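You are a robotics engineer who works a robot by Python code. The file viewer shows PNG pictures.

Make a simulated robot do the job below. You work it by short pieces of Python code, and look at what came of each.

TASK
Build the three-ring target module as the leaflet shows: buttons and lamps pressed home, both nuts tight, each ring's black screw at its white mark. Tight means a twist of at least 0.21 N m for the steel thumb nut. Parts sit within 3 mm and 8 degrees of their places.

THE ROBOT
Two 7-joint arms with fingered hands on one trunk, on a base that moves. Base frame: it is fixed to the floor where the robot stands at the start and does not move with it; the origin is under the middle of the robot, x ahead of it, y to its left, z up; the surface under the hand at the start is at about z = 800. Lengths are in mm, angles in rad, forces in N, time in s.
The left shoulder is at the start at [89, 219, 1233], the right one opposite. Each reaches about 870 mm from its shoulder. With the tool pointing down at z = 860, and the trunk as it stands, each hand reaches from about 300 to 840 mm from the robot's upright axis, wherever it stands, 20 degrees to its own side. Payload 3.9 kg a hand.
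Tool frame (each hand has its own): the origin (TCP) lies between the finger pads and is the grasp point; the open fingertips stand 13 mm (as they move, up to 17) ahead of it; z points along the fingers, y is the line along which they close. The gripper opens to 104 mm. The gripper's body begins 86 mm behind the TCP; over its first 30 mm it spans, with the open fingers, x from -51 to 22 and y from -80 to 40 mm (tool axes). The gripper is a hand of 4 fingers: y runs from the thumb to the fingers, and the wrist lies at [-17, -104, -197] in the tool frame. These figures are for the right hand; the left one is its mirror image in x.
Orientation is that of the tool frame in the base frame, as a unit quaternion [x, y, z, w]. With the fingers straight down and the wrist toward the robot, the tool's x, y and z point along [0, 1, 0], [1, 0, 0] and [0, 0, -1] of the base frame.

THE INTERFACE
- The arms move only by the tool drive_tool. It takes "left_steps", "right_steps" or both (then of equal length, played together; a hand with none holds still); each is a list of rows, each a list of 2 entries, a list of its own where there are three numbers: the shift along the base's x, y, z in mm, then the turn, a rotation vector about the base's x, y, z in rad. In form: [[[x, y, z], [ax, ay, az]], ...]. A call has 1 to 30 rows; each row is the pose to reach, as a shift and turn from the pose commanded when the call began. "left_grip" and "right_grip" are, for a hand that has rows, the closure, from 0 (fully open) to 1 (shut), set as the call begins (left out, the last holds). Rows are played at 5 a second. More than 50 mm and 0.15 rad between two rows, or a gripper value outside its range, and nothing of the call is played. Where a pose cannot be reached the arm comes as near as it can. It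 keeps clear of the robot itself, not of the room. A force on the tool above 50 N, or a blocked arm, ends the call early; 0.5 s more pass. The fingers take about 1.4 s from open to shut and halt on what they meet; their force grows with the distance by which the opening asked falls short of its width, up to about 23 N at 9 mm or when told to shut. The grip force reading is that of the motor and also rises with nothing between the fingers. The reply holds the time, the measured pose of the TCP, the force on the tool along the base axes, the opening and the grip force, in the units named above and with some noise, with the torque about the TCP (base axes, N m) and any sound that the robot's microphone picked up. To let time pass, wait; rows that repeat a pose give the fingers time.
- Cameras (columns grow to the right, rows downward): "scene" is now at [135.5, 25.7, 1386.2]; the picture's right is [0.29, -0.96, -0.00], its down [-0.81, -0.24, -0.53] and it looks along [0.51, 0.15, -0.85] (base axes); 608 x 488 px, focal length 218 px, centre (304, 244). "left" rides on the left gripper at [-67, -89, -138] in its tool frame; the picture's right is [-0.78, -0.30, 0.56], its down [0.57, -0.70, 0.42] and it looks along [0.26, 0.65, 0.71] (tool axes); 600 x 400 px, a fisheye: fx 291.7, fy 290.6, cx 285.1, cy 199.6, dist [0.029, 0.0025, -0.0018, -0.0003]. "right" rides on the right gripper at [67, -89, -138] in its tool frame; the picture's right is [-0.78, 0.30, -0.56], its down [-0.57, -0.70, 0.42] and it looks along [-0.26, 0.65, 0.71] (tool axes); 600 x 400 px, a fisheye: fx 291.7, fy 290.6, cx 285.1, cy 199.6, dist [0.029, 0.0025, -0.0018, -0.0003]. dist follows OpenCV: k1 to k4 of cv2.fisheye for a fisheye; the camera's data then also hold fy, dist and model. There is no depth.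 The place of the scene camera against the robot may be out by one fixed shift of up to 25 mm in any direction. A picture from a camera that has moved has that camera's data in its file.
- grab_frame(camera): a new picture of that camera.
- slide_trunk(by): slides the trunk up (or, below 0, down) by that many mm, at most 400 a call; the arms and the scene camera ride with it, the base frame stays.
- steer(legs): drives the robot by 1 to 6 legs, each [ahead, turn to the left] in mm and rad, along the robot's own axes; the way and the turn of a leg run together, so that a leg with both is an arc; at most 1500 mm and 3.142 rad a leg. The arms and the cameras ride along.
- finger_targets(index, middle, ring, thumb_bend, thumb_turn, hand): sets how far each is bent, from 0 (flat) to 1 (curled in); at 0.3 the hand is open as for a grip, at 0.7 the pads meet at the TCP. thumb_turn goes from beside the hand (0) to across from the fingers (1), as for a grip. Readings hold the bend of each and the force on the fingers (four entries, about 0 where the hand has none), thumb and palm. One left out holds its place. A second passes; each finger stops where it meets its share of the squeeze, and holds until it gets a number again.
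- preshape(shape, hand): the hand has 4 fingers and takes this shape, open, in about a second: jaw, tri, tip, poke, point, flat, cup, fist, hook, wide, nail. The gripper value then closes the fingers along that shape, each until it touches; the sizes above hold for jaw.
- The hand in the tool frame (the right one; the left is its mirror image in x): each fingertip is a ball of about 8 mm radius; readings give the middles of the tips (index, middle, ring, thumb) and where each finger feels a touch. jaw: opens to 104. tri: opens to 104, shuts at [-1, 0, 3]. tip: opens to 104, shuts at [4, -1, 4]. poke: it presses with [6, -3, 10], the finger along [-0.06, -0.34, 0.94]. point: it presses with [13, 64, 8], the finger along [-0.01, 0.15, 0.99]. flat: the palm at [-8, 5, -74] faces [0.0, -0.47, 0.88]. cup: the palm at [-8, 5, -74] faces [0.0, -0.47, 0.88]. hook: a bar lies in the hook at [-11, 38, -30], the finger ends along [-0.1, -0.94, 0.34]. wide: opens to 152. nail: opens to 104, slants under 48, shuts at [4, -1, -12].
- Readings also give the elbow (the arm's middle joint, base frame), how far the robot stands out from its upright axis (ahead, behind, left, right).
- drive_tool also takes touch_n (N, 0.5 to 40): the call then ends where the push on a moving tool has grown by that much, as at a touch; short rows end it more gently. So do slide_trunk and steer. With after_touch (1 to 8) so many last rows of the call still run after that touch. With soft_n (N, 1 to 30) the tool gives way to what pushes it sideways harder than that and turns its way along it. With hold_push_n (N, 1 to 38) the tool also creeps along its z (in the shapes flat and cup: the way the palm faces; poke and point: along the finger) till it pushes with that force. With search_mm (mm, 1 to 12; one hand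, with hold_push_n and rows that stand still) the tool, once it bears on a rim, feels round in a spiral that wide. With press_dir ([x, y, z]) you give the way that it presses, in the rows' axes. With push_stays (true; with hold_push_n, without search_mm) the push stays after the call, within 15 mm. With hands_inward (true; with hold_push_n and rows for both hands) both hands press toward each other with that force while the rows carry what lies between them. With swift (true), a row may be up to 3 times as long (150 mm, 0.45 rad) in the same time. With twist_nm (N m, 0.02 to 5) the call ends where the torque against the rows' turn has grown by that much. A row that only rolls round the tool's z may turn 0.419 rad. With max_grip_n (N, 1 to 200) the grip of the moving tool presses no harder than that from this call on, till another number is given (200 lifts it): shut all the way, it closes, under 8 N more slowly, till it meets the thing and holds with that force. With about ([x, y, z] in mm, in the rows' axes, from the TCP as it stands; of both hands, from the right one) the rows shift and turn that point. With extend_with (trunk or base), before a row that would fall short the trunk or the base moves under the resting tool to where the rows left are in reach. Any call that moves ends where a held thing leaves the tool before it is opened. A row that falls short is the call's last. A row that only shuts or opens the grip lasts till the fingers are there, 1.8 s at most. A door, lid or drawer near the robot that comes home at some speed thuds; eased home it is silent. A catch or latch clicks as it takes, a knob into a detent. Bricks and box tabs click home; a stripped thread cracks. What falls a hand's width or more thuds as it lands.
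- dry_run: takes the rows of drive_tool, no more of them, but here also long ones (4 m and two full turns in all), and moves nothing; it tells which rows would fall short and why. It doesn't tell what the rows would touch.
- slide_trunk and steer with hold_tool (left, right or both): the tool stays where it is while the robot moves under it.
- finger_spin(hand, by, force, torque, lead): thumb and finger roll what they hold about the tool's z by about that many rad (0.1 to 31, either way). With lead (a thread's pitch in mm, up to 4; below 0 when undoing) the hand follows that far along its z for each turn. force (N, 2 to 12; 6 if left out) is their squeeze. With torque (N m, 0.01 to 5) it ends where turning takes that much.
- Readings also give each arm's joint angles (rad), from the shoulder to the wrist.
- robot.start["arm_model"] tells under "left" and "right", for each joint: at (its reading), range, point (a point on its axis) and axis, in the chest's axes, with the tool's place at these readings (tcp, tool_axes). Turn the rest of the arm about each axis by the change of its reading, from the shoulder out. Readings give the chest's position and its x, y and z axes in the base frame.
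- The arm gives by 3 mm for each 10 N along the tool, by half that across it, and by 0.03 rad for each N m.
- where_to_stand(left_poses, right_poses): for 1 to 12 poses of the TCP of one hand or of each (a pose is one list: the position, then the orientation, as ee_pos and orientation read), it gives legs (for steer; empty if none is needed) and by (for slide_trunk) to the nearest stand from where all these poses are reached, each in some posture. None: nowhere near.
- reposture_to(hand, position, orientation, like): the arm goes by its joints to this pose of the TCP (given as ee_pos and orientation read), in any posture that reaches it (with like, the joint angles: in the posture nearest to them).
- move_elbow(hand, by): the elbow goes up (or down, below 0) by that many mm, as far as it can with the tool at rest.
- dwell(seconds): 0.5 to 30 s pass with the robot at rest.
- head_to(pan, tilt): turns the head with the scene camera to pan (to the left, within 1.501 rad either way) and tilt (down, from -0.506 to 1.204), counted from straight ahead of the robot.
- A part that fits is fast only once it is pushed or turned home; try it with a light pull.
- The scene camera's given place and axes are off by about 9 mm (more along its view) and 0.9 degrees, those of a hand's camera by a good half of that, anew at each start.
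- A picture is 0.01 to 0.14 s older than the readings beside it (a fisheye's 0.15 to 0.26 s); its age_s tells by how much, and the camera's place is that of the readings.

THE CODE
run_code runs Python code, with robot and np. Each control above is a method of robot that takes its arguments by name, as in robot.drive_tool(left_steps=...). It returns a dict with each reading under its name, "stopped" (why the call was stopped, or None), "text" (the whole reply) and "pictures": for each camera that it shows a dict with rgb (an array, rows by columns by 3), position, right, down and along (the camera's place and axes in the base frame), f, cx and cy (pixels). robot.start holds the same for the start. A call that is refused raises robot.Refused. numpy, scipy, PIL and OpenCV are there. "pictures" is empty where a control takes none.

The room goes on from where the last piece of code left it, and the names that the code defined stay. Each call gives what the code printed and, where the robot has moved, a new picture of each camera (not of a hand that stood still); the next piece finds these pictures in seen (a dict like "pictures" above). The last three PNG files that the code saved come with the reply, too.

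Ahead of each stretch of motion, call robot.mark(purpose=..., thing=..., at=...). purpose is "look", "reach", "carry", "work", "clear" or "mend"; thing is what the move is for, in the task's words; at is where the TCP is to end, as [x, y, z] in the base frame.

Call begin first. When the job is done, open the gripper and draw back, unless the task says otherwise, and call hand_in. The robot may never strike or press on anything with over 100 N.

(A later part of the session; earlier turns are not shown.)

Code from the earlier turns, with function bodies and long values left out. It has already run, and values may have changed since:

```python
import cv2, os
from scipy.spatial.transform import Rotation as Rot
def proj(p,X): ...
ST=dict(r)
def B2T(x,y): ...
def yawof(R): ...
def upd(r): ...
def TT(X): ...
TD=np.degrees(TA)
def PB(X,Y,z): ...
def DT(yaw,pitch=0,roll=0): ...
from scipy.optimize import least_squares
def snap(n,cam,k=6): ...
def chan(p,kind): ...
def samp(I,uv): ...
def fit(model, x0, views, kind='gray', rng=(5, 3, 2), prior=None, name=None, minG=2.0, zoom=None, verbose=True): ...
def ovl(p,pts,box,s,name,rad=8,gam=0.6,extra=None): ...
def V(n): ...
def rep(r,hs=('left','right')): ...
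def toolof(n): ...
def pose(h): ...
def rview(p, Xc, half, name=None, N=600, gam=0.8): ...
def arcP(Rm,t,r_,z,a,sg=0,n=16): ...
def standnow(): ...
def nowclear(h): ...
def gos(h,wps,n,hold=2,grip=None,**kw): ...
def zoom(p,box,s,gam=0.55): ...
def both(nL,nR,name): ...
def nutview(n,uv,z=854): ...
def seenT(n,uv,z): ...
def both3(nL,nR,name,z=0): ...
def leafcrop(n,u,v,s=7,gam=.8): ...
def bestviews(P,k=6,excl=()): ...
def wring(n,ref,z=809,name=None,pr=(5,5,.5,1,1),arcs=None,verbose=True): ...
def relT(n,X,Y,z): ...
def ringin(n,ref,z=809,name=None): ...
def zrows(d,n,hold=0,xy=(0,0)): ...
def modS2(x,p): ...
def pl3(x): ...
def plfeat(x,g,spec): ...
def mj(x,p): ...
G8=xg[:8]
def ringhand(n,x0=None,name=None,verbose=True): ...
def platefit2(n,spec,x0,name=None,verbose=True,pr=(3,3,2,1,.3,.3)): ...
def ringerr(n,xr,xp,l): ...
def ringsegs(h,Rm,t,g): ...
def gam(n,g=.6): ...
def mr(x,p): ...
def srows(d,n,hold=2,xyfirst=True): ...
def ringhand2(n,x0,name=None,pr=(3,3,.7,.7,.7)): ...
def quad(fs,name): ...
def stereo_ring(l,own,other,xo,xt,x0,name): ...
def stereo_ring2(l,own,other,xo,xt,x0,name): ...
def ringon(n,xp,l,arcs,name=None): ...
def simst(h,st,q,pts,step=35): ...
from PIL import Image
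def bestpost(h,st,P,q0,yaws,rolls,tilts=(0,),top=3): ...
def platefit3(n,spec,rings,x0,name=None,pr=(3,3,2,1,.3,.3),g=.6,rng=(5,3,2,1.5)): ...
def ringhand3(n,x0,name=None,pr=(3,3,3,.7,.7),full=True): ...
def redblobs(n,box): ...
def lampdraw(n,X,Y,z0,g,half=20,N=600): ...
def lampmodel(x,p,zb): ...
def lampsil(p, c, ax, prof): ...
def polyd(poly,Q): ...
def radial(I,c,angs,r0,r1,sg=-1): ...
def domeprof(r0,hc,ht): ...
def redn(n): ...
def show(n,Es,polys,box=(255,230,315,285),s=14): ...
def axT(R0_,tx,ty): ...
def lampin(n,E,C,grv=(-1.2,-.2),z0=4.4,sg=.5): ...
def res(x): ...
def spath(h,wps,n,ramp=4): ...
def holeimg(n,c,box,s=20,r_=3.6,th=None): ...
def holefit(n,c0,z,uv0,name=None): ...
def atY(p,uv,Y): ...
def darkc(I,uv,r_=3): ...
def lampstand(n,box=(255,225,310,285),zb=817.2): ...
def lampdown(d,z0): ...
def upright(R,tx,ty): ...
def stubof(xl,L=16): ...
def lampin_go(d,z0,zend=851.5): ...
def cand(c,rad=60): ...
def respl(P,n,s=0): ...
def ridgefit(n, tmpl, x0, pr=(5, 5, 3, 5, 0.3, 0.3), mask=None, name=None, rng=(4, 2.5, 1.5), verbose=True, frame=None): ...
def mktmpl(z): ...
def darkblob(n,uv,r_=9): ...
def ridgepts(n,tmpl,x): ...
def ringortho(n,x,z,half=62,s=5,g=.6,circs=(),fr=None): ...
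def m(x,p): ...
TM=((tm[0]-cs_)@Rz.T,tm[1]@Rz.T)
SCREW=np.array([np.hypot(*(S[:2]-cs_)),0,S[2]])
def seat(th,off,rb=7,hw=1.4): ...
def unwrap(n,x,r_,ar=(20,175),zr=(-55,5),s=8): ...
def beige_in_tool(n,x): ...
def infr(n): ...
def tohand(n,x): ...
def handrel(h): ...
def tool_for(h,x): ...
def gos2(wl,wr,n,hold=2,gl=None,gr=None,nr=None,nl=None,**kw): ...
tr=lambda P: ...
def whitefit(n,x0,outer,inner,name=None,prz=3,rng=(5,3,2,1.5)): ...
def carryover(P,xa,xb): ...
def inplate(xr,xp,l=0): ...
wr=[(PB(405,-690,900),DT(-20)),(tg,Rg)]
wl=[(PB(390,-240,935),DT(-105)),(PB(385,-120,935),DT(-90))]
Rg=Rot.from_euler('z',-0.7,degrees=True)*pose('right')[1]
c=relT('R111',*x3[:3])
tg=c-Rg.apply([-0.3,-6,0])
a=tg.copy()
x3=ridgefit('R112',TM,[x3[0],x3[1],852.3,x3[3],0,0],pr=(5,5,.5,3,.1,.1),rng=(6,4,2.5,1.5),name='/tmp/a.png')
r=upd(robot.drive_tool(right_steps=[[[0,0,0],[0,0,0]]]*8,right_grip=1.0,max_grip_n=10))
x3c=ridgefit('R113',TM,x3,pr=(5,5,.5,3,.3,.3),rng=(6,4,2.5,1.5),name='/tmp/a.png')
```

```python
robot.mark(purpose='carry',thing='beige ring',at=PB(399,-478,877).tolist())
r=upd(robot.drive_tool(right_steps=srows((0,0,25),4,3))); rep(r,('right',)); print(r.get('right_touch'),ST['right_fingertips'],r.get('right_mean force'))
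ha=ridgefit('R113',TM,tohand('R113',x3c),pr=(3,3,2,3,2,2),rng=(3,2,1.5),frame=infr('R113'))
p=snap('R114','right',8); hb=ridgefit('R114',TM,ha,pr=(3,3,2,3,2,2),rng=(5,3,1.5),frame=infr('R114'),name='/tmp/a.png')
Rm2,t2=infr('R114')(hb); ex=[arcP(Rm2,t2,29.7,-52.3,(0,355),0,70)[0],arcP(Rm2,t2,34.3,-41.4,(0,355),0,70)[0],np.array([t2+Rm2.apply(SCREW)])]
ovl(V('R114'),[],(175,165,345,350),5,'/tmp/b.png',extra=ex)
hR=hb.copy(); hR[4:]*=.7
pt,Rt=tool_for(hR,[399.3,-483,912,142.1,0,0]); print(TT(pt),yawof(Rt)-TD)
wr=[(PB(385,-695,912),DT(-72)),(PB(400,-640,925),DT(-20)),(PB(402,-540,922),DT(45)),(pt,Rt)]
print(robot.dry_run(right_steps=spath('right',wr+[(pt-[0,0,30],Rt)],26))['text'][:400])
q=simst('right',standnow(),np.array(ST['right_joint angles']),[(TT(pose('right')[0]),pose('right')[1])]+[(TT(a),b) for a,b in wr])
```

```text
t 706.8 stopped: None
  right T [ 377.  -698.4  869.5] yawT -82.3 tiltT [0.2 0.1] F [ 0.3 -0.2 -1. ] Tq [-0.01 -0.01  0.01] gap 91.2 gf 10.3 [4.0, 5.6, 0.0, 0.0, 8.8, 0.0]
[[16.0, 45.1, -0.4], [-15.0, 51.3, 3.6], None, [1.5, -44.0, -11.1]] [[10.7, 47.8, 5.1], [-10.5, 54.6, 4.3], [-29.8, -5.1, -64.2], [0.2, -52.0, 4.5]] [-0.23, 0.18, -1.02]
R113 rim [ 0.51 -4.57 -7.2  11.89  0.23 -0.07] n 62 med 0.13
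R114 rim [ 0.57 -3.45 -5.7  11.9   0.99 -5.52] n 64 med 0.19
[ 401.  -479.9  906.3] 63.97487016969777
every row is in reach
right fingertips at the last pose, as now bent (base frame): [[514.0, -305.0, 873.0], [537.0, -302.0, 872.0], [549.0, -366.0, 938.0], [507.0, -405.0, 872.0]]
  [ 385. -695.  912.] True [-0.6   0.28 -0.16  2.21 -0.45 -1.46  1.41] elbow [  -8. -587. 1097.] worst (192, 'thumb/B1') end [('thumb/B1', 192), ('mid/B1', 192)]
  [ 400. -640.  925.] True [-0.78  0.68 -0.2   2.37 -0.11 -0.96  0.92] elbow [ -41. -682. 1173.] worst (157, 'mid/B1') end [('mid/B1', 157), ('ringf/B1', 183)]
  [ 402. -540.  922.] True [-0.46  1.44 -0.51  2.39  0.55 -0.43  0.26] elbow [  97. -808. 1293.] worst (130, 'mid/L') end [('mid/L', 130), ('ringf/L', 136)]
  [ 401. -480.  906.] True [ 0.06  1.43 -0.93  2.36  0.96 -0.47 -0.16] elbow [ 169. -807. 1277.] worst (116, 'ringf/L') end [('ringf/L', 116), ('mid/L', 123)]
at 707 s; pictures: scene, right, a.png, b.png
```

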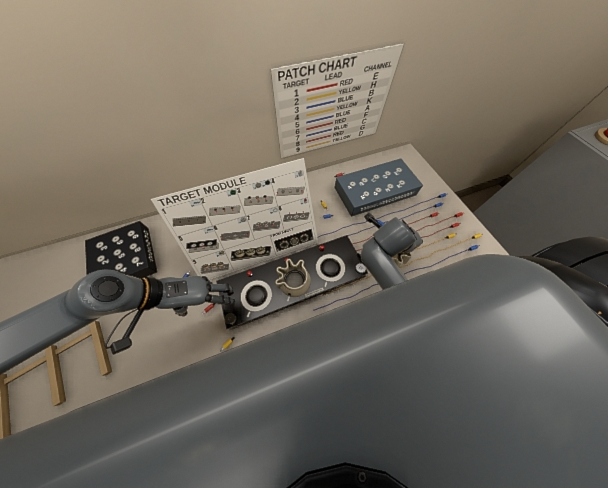

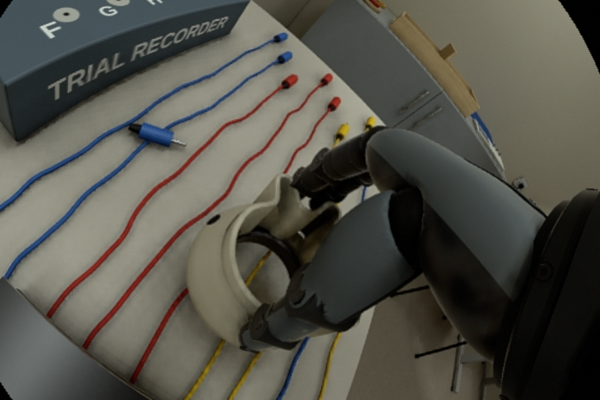

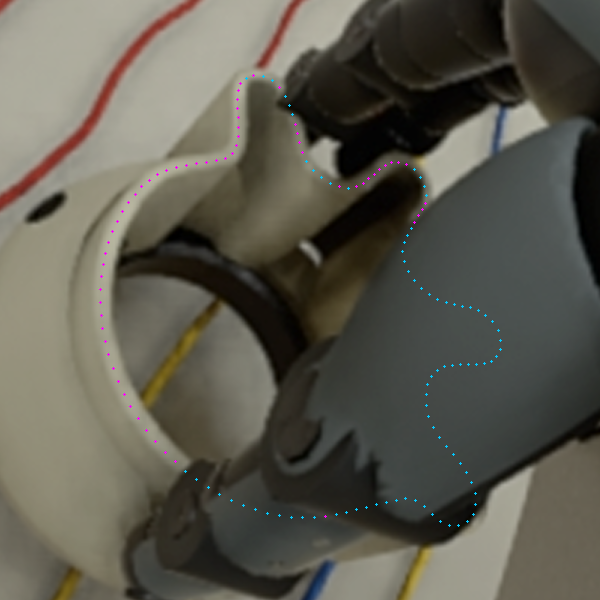

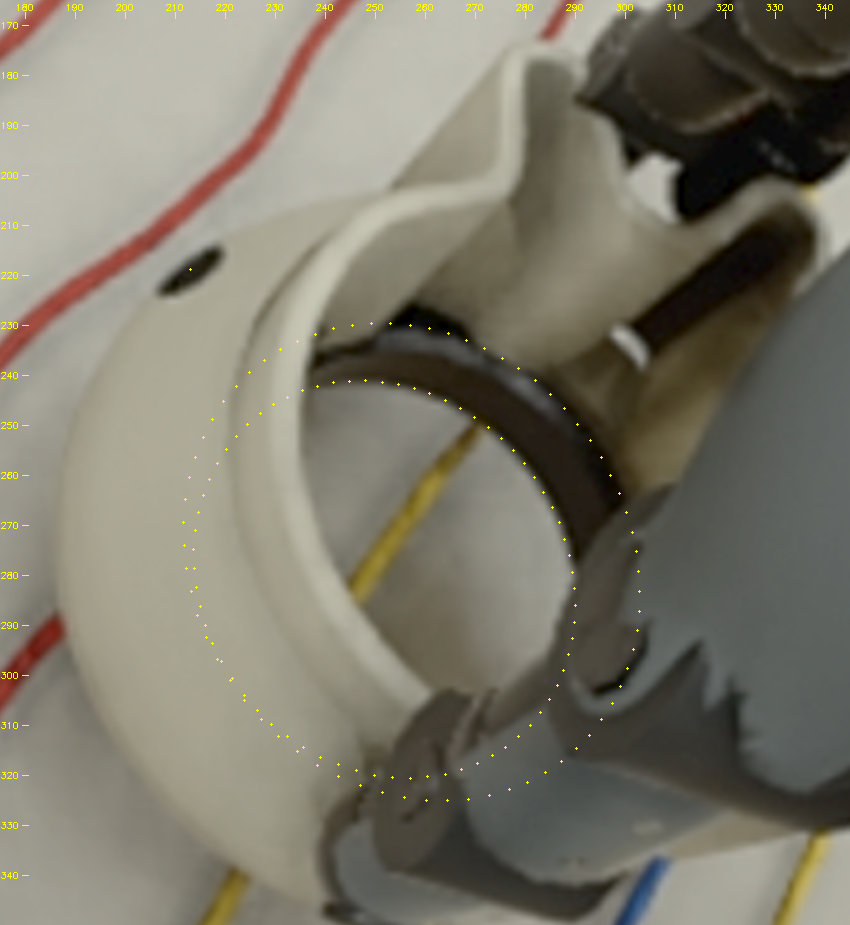

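```python
r=upd(robot.dwell(seconds=1)); rep(r,('right',)); print(r.get('right_touch'),ST['right_fingertips'],r.get('right_mean force'))
def beigehand(n,h0,name=None,pr=(3,3,2,3,4,4)):
    # rim ridge fit, then joint refinement with bore arc and screw
    h=ridgefit(n,TM,h0,pr=pr,rng=(5,3,1.5),frame=infr(n),verbose=False); p=V(n); I=cv2.GaussianBlur(chan(p,'gray'),(0,0),.5); fr=infr(n)
    Rm,t=fr(h); P=Rm.apply(np.c_[TM[0],np.zeros(150)])+t; T_=Rm.apply(np.c_[TM[1],np.zeros(150)]); uv=proj(p,P); tt=proj(p,P+.2*T_)-uv; tt/=np.linalg.norm(tt,axis=1)[:,None]; n_=np.c_[-tt[:,1],tt[:,0]]
    s=np.arange(-1.5,1.51,.1); q=uv[:,None]+s[None,:,None]*n_[:,None]; a=samp(I,q); g=np.minimum(a-samp(I,q+3.3*n_[:,None]),a-samp(I,q-3.3*n_[:,None])); i=g.argmax(1); ok=(i>0)&(i<30)&(g.max(1)>4); e=uv+s[i][:,None]*n_
    c=Rm.inv().apply(p['position']-t); ac=np.degrees(np.arctan2(c[1],c[0]))+180
    Pb,Tb,_=arcP(Rm,t,29.7,-52.3,(ac-50,ac+50),0,30); ub=proj(p,Pb); cb=proj(p,t+Rm.apply([0,0,-52.3])); nb=ub-cb; tb=proj(p,Pb+.2*Tb)-ub; tb/=np.linalg.norm(tb,axis=1)[:,None]; nn=np.c_[-tb[:,1],tb[:,0]]; nb=nn*np.sign((nn*nb).sum(1))[:,None]
    s2=np.arange(-2.5,2.51,.1); q=ub[:,None]+s2[None,:,None]*nb[:,None]; g2=samp(I,q-.5*nb[:,None])-samp(I,q+.5*nb[:,None]); j=g2.argmax(1); okb=(j>0)&(j<50)&(g2.max(1)>.5*np.percentile(g2.max(1),75))&(g2.max(1)>4); eb=ub+s2[j][:,None]*nb
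    sv=darkblob(n,proj(p,t+Rm.apply(SCREW)),9); sv=darkblob(n,sv+.5,9)
    def res(x):
        Rm,t=fr(x); return np.r_[((proj(p,Rm.apply(np.c_[TM[0],np.zeros(150)])+t)-e)*n_).sum(1)[ok]/.3,((proj(p,arcP(Rm,t,29.7,-52.3,(ac-50,ac+50),0,30)[0])-eb)*nb).sum(1)[okb]/.3,(proj(p,t+Rm.apply(SCREW))-sv)/.3,(x-np.array(h0))/np.array(pr)]
    s_=least_squares(res,h,loss='cauchy'); h=s_.x; Rh,o=handrel(h); print(n,'in hand',h.round(2),'n',ok.sum(),okb.sum(),'med',(np.median(abs(s_.fun))*.3).round(2),'spigot',(o+Rh.apply([0,0,-52.3])).round(2))
    if name:
        Rm2,t2=fr(h); b0=(175,160,345,350) if n[0]=='R' else (220,170,390,355)
        ovl(p,[],b0,5,name,extra=[arcP(Rm2,t2,29.7,-52.3,(0,355),0,70)[0],Rm2.apply(np.c_[TM[0],np.zeros(150)])+t2,np.array([t2+Rm2.apply(SCREW)])])
    return h
p=snap('R115','right',8); h1=beigehand('R114',hb); hb=beigehand('R115',hb,'/tmp/b.png')
```

```text
t 707.8 stopped: None
  right T [ 376.9 -698.4  869.4] yawT -82.3 tiltT [0.1 0.1] F [-0.8  0.5 -0.6] Tq [ 0.03 -0.01 -0.01] gap 91.1 gf 10.2 [4.1, 6.1, 0.0, 0.0, 8.7, 0.1]
[[15.8, 45.5, 0.6], [-14.5, 51.9, 4.2], None, [1.4, -44.2, -10.7]] [[10.7, 47.8, 5.1], [-10.5, 54.6, 4.3], [-29.8, -5.1, -64.2], [-0.3, -52.8, 3.4]] [-0.26, 0.02, -0.96]
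R114 in hand [ 0.74 -3.85 -6.34 11.83  1.36 -5.52] n 66 25 med 0.17 spigot [-4.29 -5.09 45.7 ]
R115 in hand [ 0.5  -3.82 -6.32 11.68  0.89 -4.3 ] n 62 29 med 0.13 spigot [-3.41 -4.63 45.83]
at 708 s; pictures: scene, b.png
```

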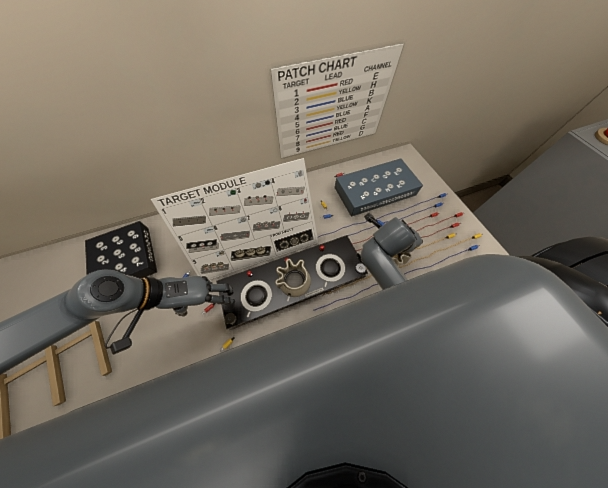

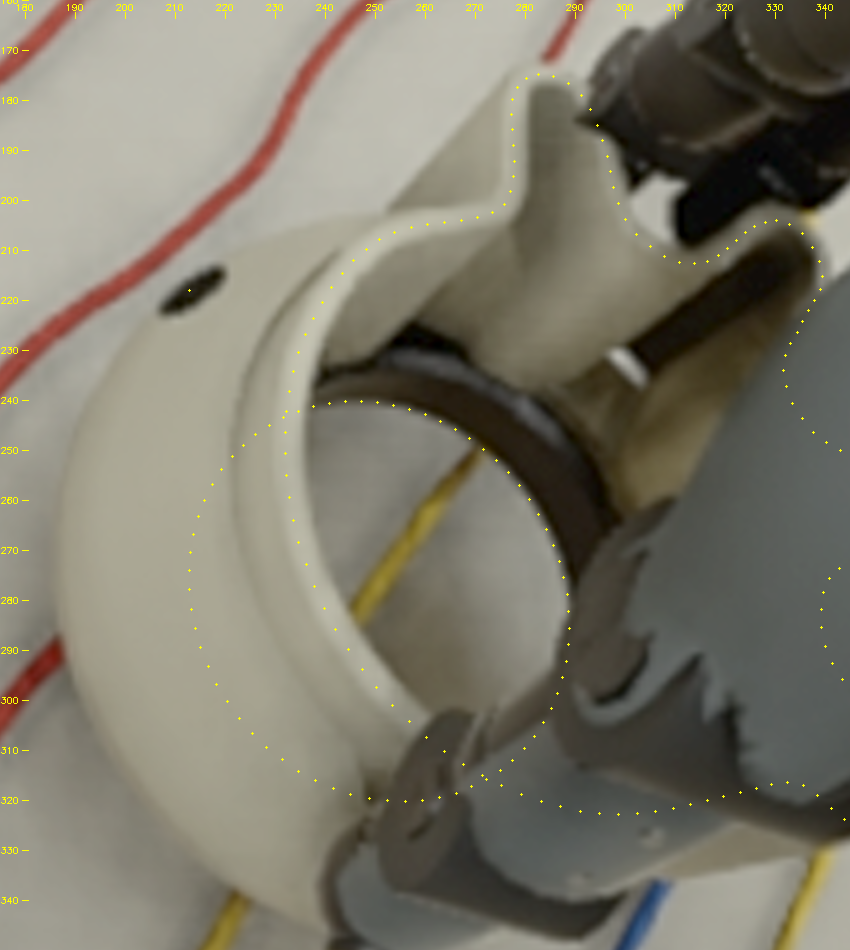

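```python
hR=np.array([0.6,-3.8,-6.3,11.7,1.0,-4.5])
pt,Rt=tool_for(hR,[399.0,-483,912,142.1,0,0]); print(TT(pt),yawof(Rt)-TD)
wr=[(PB(385,-695,912),DT(-72)),(PB(400,-640,925),DT(-20)),(PB(402,-545,922),DT(45)),(pt,Rt)]
r=gos('right',wr,28); nowclear('right'); print(r.get('right_touch'))
p=snap('R116','right',8); pl=snap('L92','left',8); hb=beigehand('R116',hb,'/tmp/b.png')
Image.fromarray(zoom(p,(60,0,400,400),3,.6)).save('/tmp/a.png')
```

```text
[ 400.8 -479.5  905.7] 63.7607453010291
t 714.3 stopped: None
  right T [ 400.9 -480.1  904.5] yawT 63.8 tiltT [-3.6  2.9] F [-0.4  1.2 -0.9] Tq [-0.    0.02 -0.04] gap 94.1 gf 10.2 [4.5, 6.2, 0.0, 0.0, 8.1, 0.1]
right [0.014, 1.401, -0.876, 2.351, 1.011, -0.496, -0.211] elbow [ 161.7 -804.3 1268.7] [('ringf/L', 115), ('mid/L', 123), ('palm/L', 136)]
[[15.8, 45.8, 2.6], [-15.0, 51.3, 3.5], None, [2.2, -42.8, -8.9]]
R116 in hand [ 1.01 -4.54 -7.39 11.51  1.18 -5.02] n 72 21 med 0.16 spigot [-3.57 -5.62 44.7 ]
at 714 s; pictures: scene, right, b.png, a.png
```

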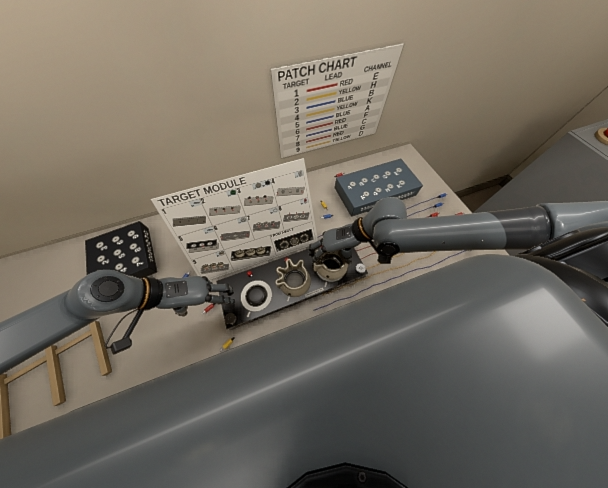

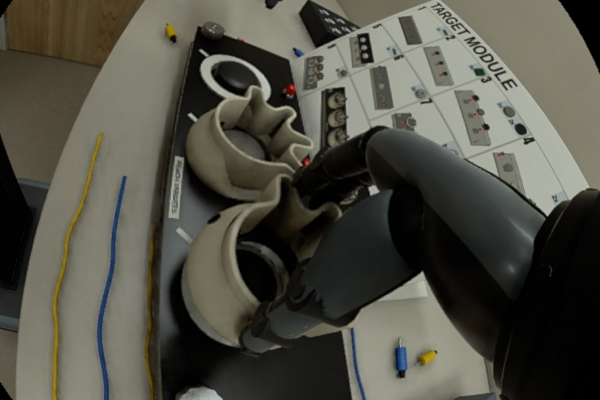

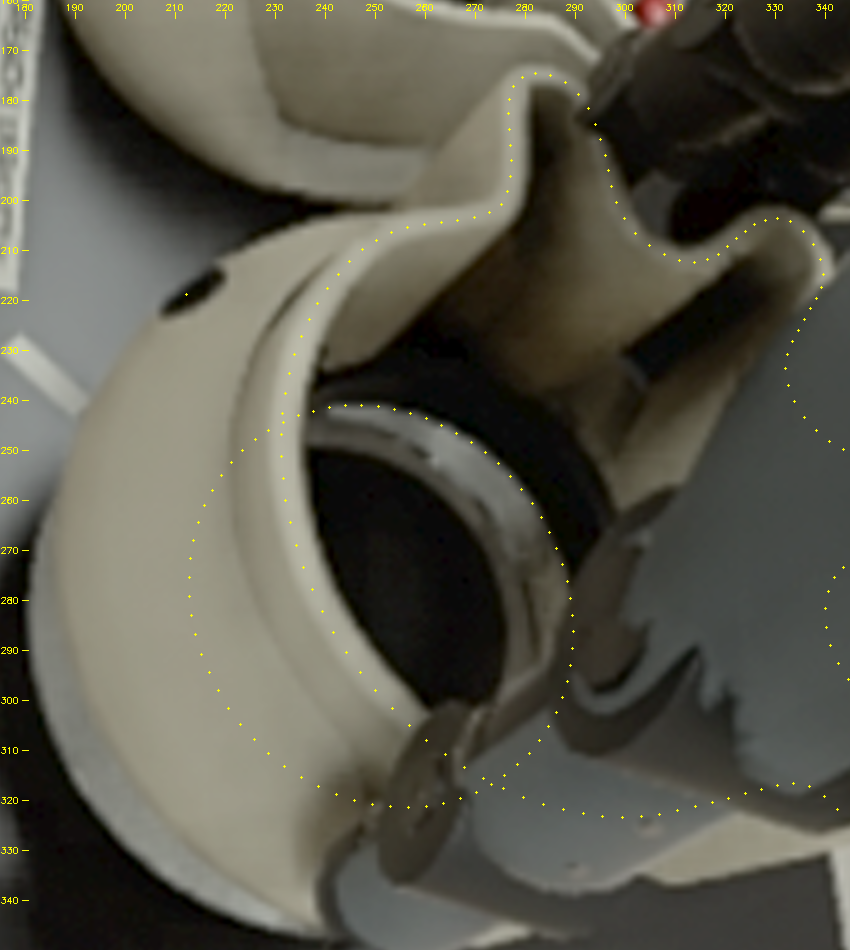

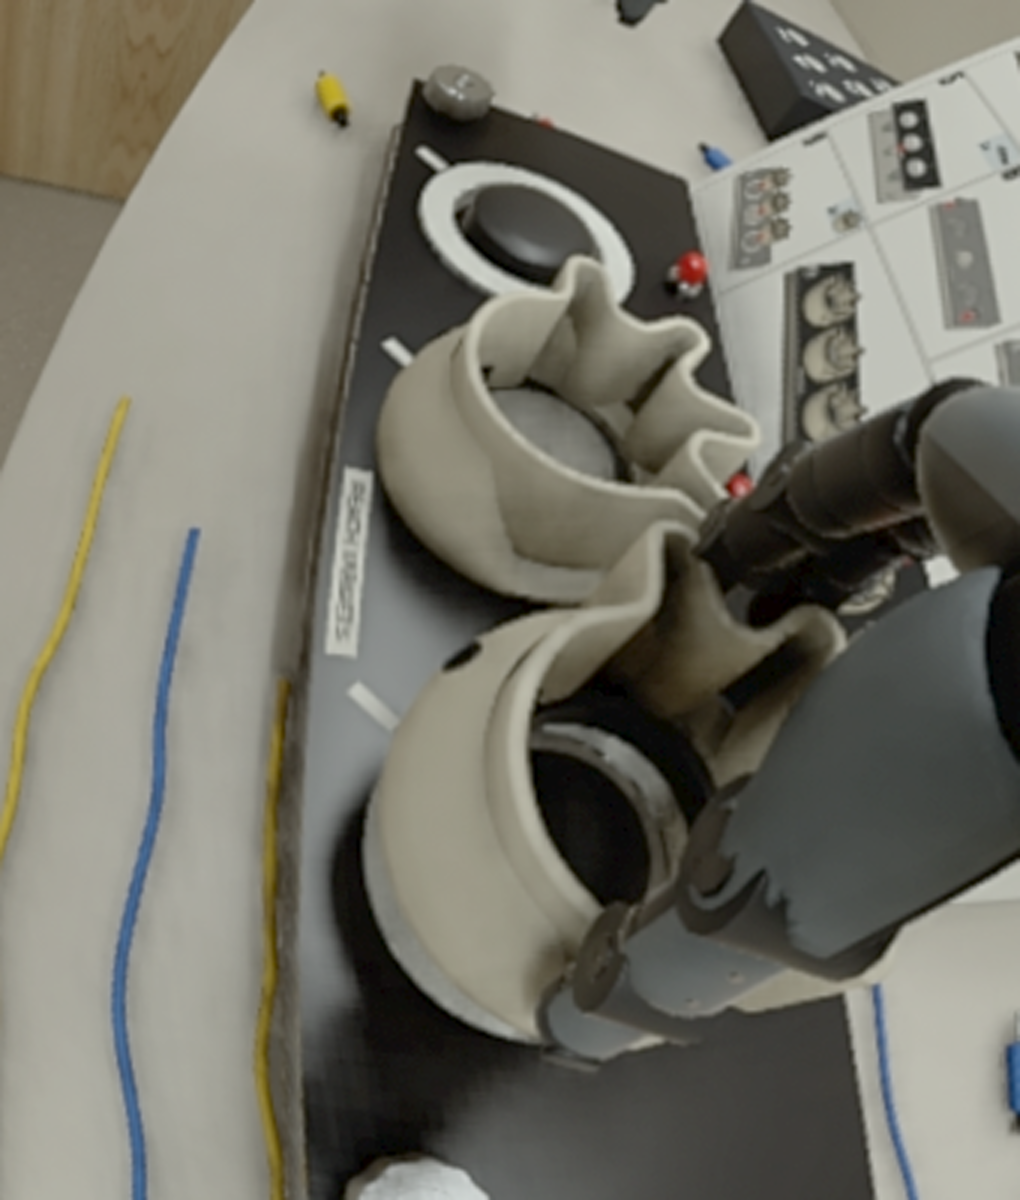

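```python
def m(x,p):
    Rm,t=pl3(x); out=plfeat(x,G8,[('m',-125,-.1),('m',0,.2),('m',125,-.2),('f',150,-190)])
    out+=[arcP(Rm,t+Rm.apply([0,125,3.2]),47,0,(20,170),-1,20),arcP(Rm,t+Rm.apply([0,-125,0.2]),47,0,(178,238),-1,24)]
    return out
xp=fit(m,[397,-358,838,1,0,0],[gam('R116',.6)],'gray',prior=[4,4,2,1,.15,.15],rng=(6,4,2,1.5),minG=2,name='/tmp/a.png')
xm=ridgefit('R116',TM,[397,-358,884,142.5,0,0],pr=(4,4,2,3,.3,.3),rng=(5,3,1.5)); inplate(xm,xp)
Rp,tp=pl3(xp); wc=tp+Rp.apply([0,-125,3.2]); print('white centre',TT(wc))
for z in (841,843): _=whitefit('R116',[*TT(wc)[:2],z],[(178,240)],[],prz=.01,rng=(3,2,1.5))
Rm,t=infr('R116')(hb); bot=t+Rm.apply([0,0,-52.3]); print('spigot',TT(bot),'up',np.degrees(B2T(*Rm.apply([0,0,1])[:2])),'screw',np.degrees(np.arctan2(*B2T(*Rm.apply([1,0,0])[:2])[::-1])))
ovl(V('R116'),[],(175,215,305,350),7,'/tmp/b.png',extra=[arcP(Rp,wc,33.9,0,(0,355),0,70)[0],arcP(Rp,wc,47,-3,(0,355),0,70)[0]]);
```

```text
fit [ 396.1  -359.84  837.82    1.01   -0.06    0.1 ] n [138] med 0.12
R116 rim [ 395.47 -360.23  883.58  143.08    0.21    0.6 ] n 134 med 0.18
rim in plate [-0.7 -0.4 45.8] screw dir 142.1 tilt [-0.4  0.5]
white centre [ 398.3 -484.8  841.2]
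fit [ 398.35 -484.49  841.  ] n [20] med 0.09
fit [ 397.93 -484.78  843.  ] n [20] med 0.09
spigot [ 398.6 -484.9  859.3] up [-0.371  0.481] screw 142.30952312156037
at 714 s; pictures: a.png, b.png
```

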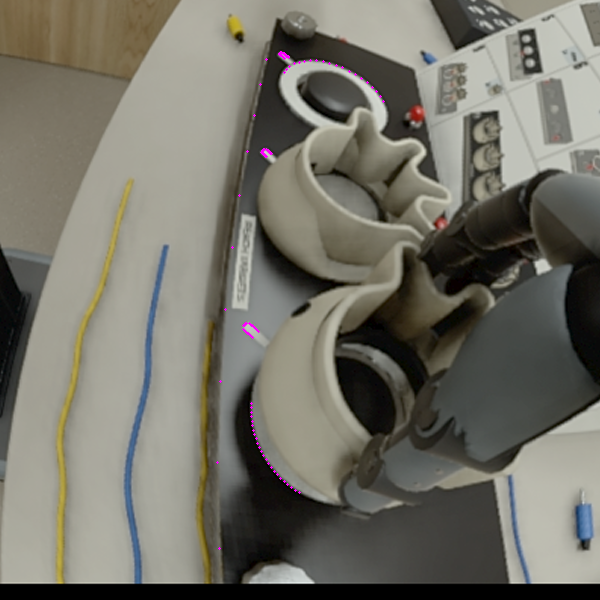

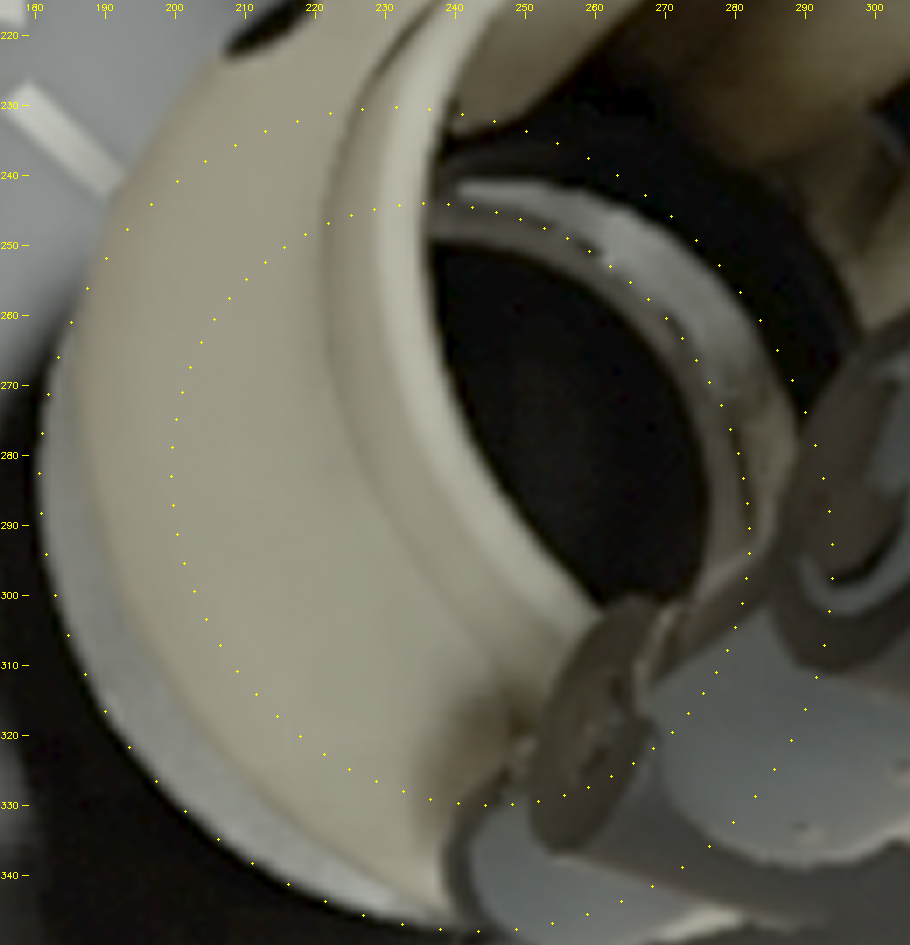

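```python
zs=[3,7,11,14,16,17.5,19,20.5,22,23.5,25,26.5,27.7,28.7,29.7,30.7]
rows=[[PB(-0.3,0.2,-z).round(2).tolist(),[0,0,0]] for z in zs]
r=upd(robot.drive_tool(right_steps=rows,touch_n=2.4)); rep(r,('right',)); print(r.get('right_touch'))
p=snap('R117','right',8); hb=beigehand('R117',hb)
def plate117(n,x0,name=None):
    def m(x,p):
        Rm,t=pl3(x); out=plfeat(x,G8,[('m',-125,-.1),('m',0,.3),('m',125,-.2),('f',150,-170)])
        return out+[arcP(Rm,t+Rm.apply([0,125,3.2]),47,0,(60,170),-1,20)]
    return fit(m,x0,[gam(n,.6)],'gray',prior=[4,4,2,1,.15,.15],rng=(6,4,2,1.5),minG=2,name=name)
xp=plate117('R117',xp,'/tmp/a.png')
Rm,t=infr('R117')(hb); Rp,tp=pl3(xp); print('rim in plate',(Rp.inv().apply(t-tp)+[0,125,0]).round(1),'screw dir',np.degrees(np.arctan2(*Rp.inv().apply(Rm.apply([1,0,0]))[1::-1])).round(1),'tilt',np.degrees(Rp.inv().apply(Rm.apply([0,0,1]))[:2]).round(1))
```

```text
t 716.6 stopped: stopped in row 9 (right hand): the force on the tool changed by as much as was asked; the commanded pose now lies on the row's line, as far along as the tool got
  right T [ 400.3 -481.   887.5] yawT 63.7 tiltT [-3.7  3. ] F [-0.1  0.2 -0.3] Tq [-0.02 -0.01 -0.01] gap 91.6 gf 9.5 [4.9, 6.7, 0.0, 0.1, 8.7, 0.0]
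[[15.0, 45.5, 3.9], [-15.0, 51.5, 3.4], None, [2.3, -42.6, -9.6]]
R117 in hand [ 1.27 -4.31 -7.08 11.46  1.72 -5.46] n 75 0 med 0.15 spigot [-3.71 -5.88 44.96]
fit [ 396.6  -358.89  838.77    1.09    0.03    0.11] n [111] med 0.1
rim in plate [-1.5 -0.4 56.4] screw dir 141.2 tilt [-0.6  1.1]
at 717 s; pictures: scene, right, a.png
```

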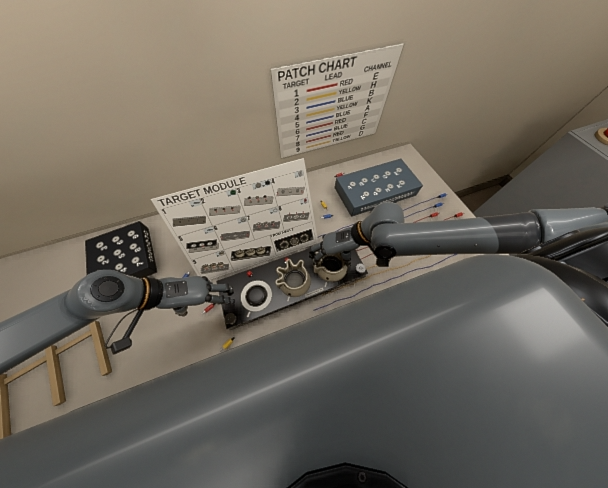

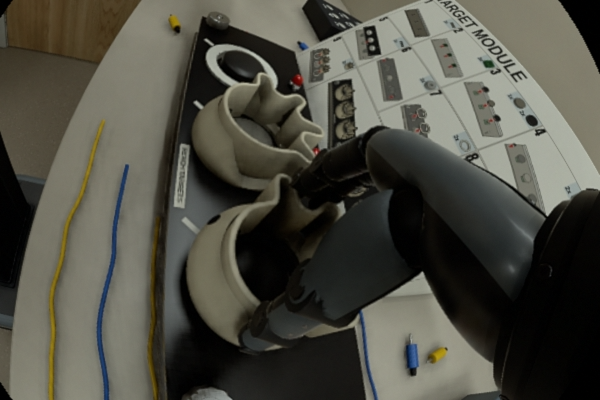

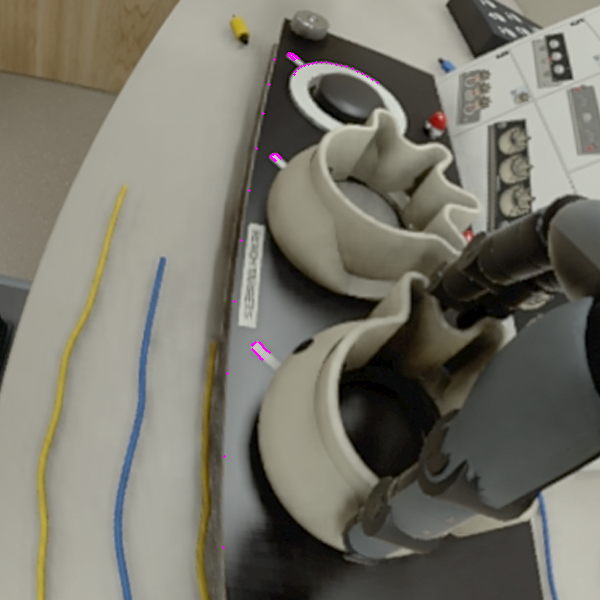

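```python
rows=[[PB(0.6,0.7,0.8).round(2).tolist(),[0,0,0]],[PB(1.1,1.3,0.4).round(2).tolist(),[0,0,0]]]+[[PB(1.1,1.3,-z).round(2).tolist(),[0,0,0]] for z in (1,2.5,4,5.5,7,8.5,10,11,12,13)]
r=upd(robot.drive_tool(right_steps=rows,touch_n=2.4)); rep(r,('right',)); print(r.get('right_touch'))
p=snap('R118','right',8); hb=beigehand('R118',hb); xp=plate117('R118',xp)
def held_in_plate(n,hb,xp,l):
    Rm,t=infr(n)(hb); Rp,tp=pl3(xp); print('rim in plate',(Rp.inv().apply(t-tp)-[0,l,0]).round(1),'spigot',(Rp.inv().apply(t+Rm.apply([0,0,-52.3])-tp)-[0,l,0]).round(1),'screw dir',np.degrees(np.arctan2(*Rp.inv().apply(Rm.apply([1,0,0]))[1::-1])).round(1),'tilt',np.degrees(Rp.inv().apply(Rm.apply([0,0,1]))[:2]).round(1))
held_in_plate('R118',hb,xp,-125)
```

```text
t 717.8 stopped: stopped in row 4 (right hand): the force on the tool changed by as much as was asked; the commanded pose now lies on the row's line, as far along as the tool got
  right T [ 401.2 -479.3  888.4] yawT 63.6 tiltT [-3.7  3. ] F [-0.9 -0.4  0.8] Tq [-0.03  0.02 -0.01] gap 93.2 gf 9.6 [4.5, 6.4, 0.0, 0.0, 8.9, 0.0]
[[14.7, 45.9, 2.8], [-15.6, 50.9, 4.6], None, [2.9, -42.9, -8.7]]
R118 in hand [ 0.98 -4.17 -6.69 11.63  1.11 -5.39] n 67 1 med 0.21 spigot [-3.93 -5.18 45.37]
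fit [ 397.28 -359.34  838.6     1.1     0.15    0.42] n [108] med 0.09
rim in plate [-1.   0.7 56.9] spigot [0.  0.2 4.6] screw dir 141.0 tilt [-1.1  0.6]
at 718 s; pictures: scene
```

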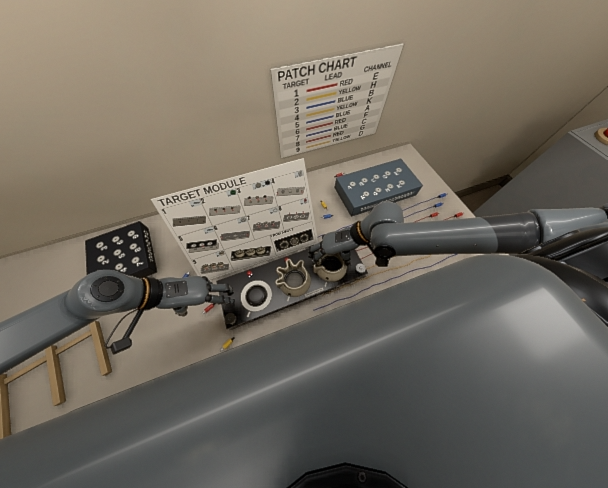

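```python
r=upd(robot.drive_tool(right_steps=[[[0,0,-1.2],[0,0,0]]]*3)); rep(r,('right',)); print(r.get('right_touch'),r.get('right_mean force'))
F=np.array(ST['right_ft_force']); Tq=np.array(ST['right_torque']); print(F,Tq)
p=snap('R119','right',8); hb2=beigehand('R119',hb); xp=plate117('R119',xp); held_in_plate('R119',hb2,xp,-125)
pl=snap('L93','left',12); ps=snap('S30','scene',12)
Image.fromarray(np.hstack([rview(pl,PB(398,-484,850),70,N=700,gam=.6),rview(ps,PB(398,-484,850),70,N=700,gam=.6)])).save('/tmp/a.png')
Image.fromarray(np.hstack([zoom(V(n),(170,160,345,360),5,.5) for n in ('R117','R119')])).save('/tmp/b.png')
```

```text
t 718.9 stopped: None
  right T [ 401.5 -479.5  888.1] yawT 63.6 tiltT [-3.7  3. ] F [-2.1 -0.8  1.3] Tq [-0.01 -0.03  0.  ] gap 93.5 gf 10.9 [4.2, 6.4, 0.0, 0.1, 9.9, 0.0]
[[15.9, 45.3, 4.3], [-14.8, 49.9, 3.4], None, [1.9, -44.6, -9.8]] [-1.79, -1.79, 2.8]
[-1.8 -1.3  1.3] [ 0.   -0.03  0.  ]
R119 in hand [ 1.07 -4.38 -6.8  11.87  1.1  -5.19] n 67 1 med 0.12 spigot [-3.66 -5.38 45.27]
fit [ 397.36 -359.19  838.58    1.09    0.2     0.49] n [108] med 0.1
rim in plate [-0.8  0.9 57. ] spigot [0.1 0.4 4.8] screw dir 140.7 tilt [-1.   0.5]
at 719 s; pictures: scene, a.png, b.png
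```

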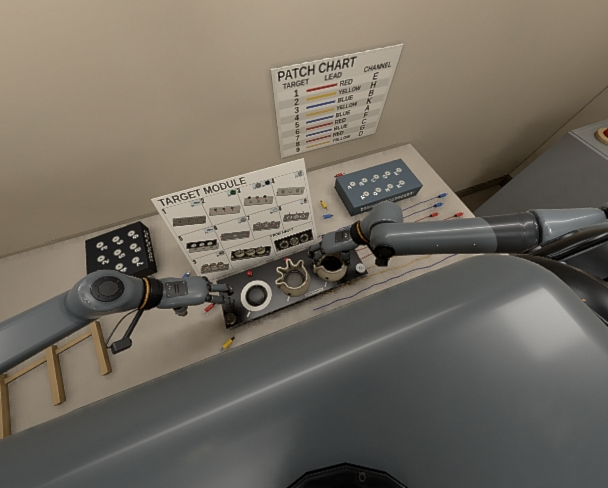

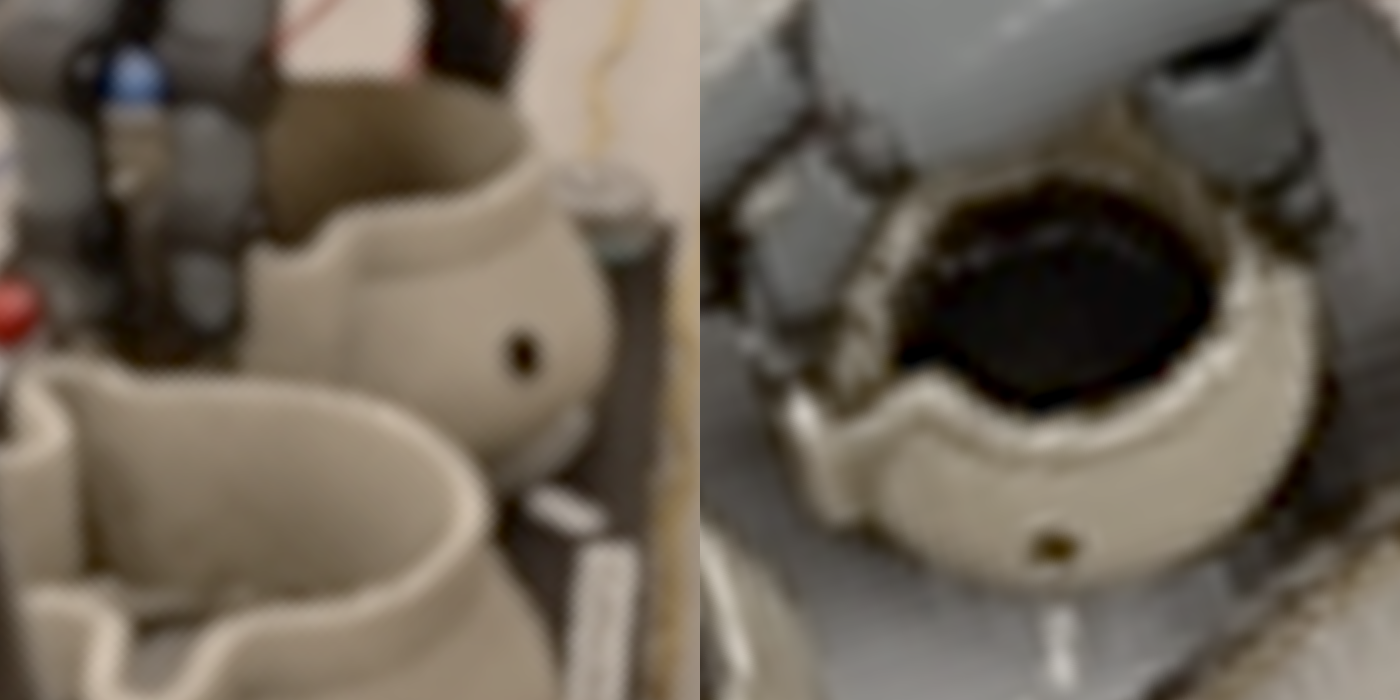

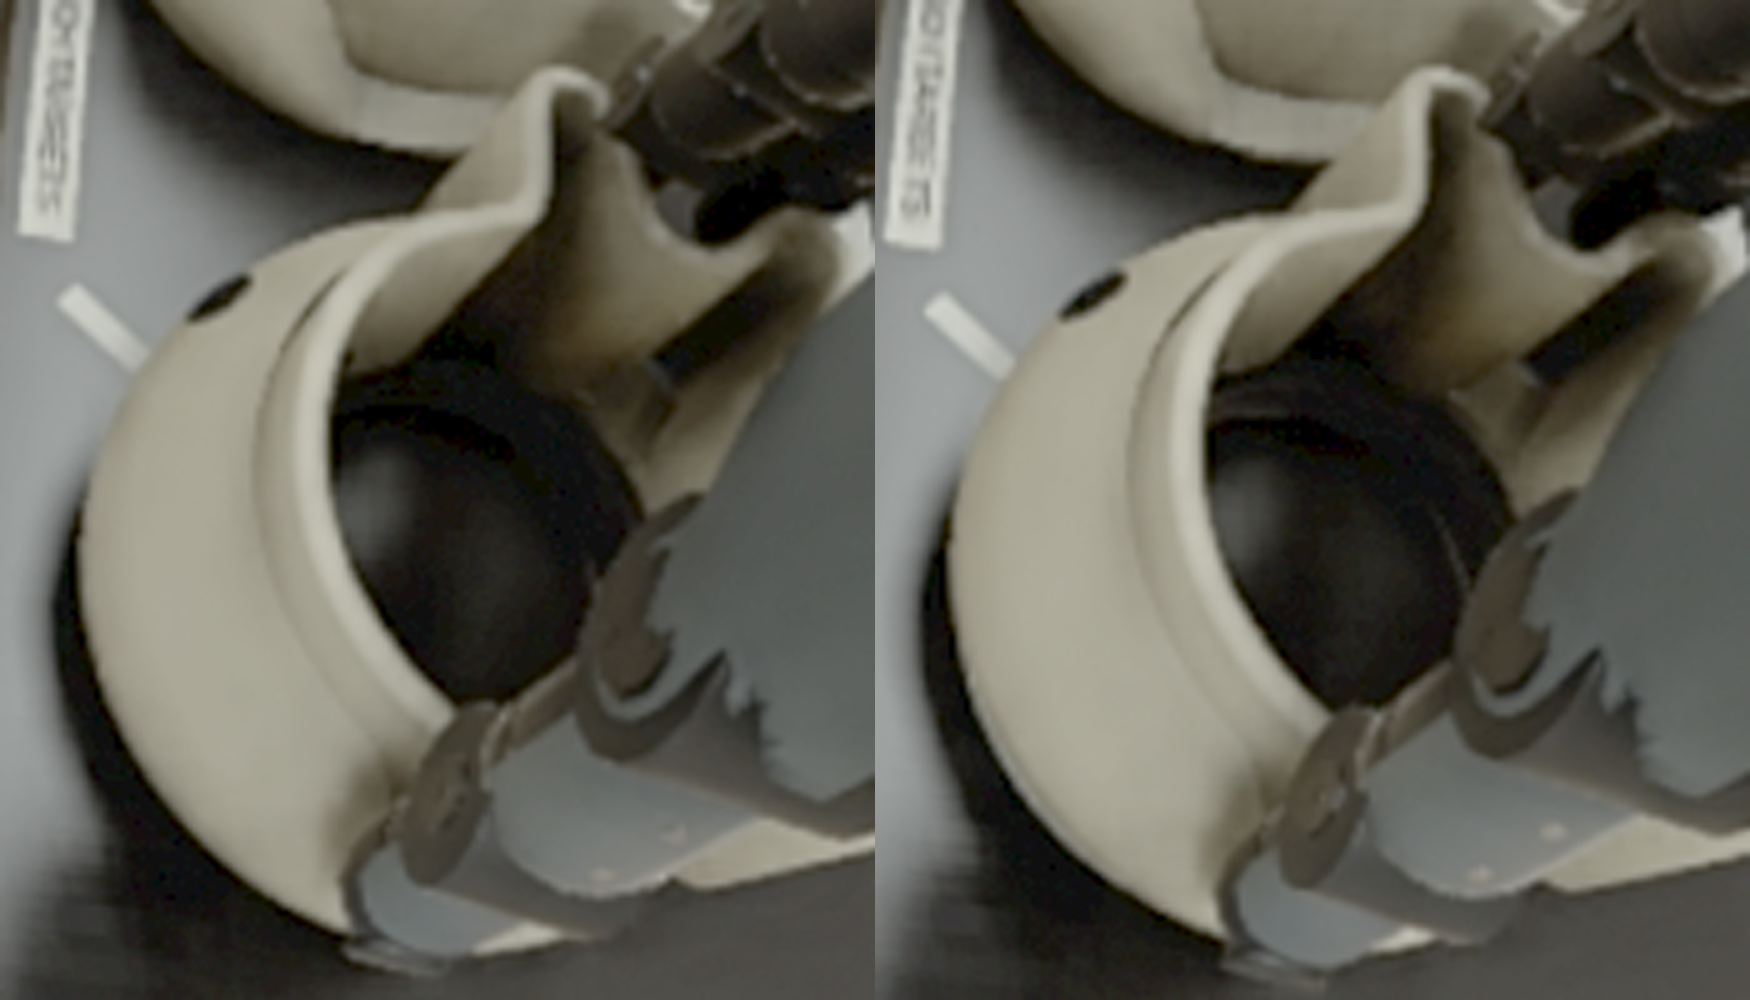

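```python
p=snap('R120','right'); Image.fromarray(cv2.resize(gam('R120',.6)['rgb'],None,fx=2,fy=2,interpolation=cv2.INTER_CUBIC)).save('a.png')
hb=beigehand('R120',hb,name='b.png')
print(xp)
xq=plate117('R120',xp,name='c.png'); print(xq)
```

```text
R120 in hand [ 1.06 -4.38 -6.77 11.84  1.07 -5.17] n 67 1 med 0.13 spigot [-3.65 -5.36 45.31]
[ 397.356 -359.186  838.58     1.089    0.204    0.488]
fit [ 397.38 -359.08  838.42    1.09    0.24    0.51] n [108] med 0.1
[ 397.38  -359.078  838.418    1.088    0.238    0.514]
at 719 s; pictures: a.png, b.png, c.png
```

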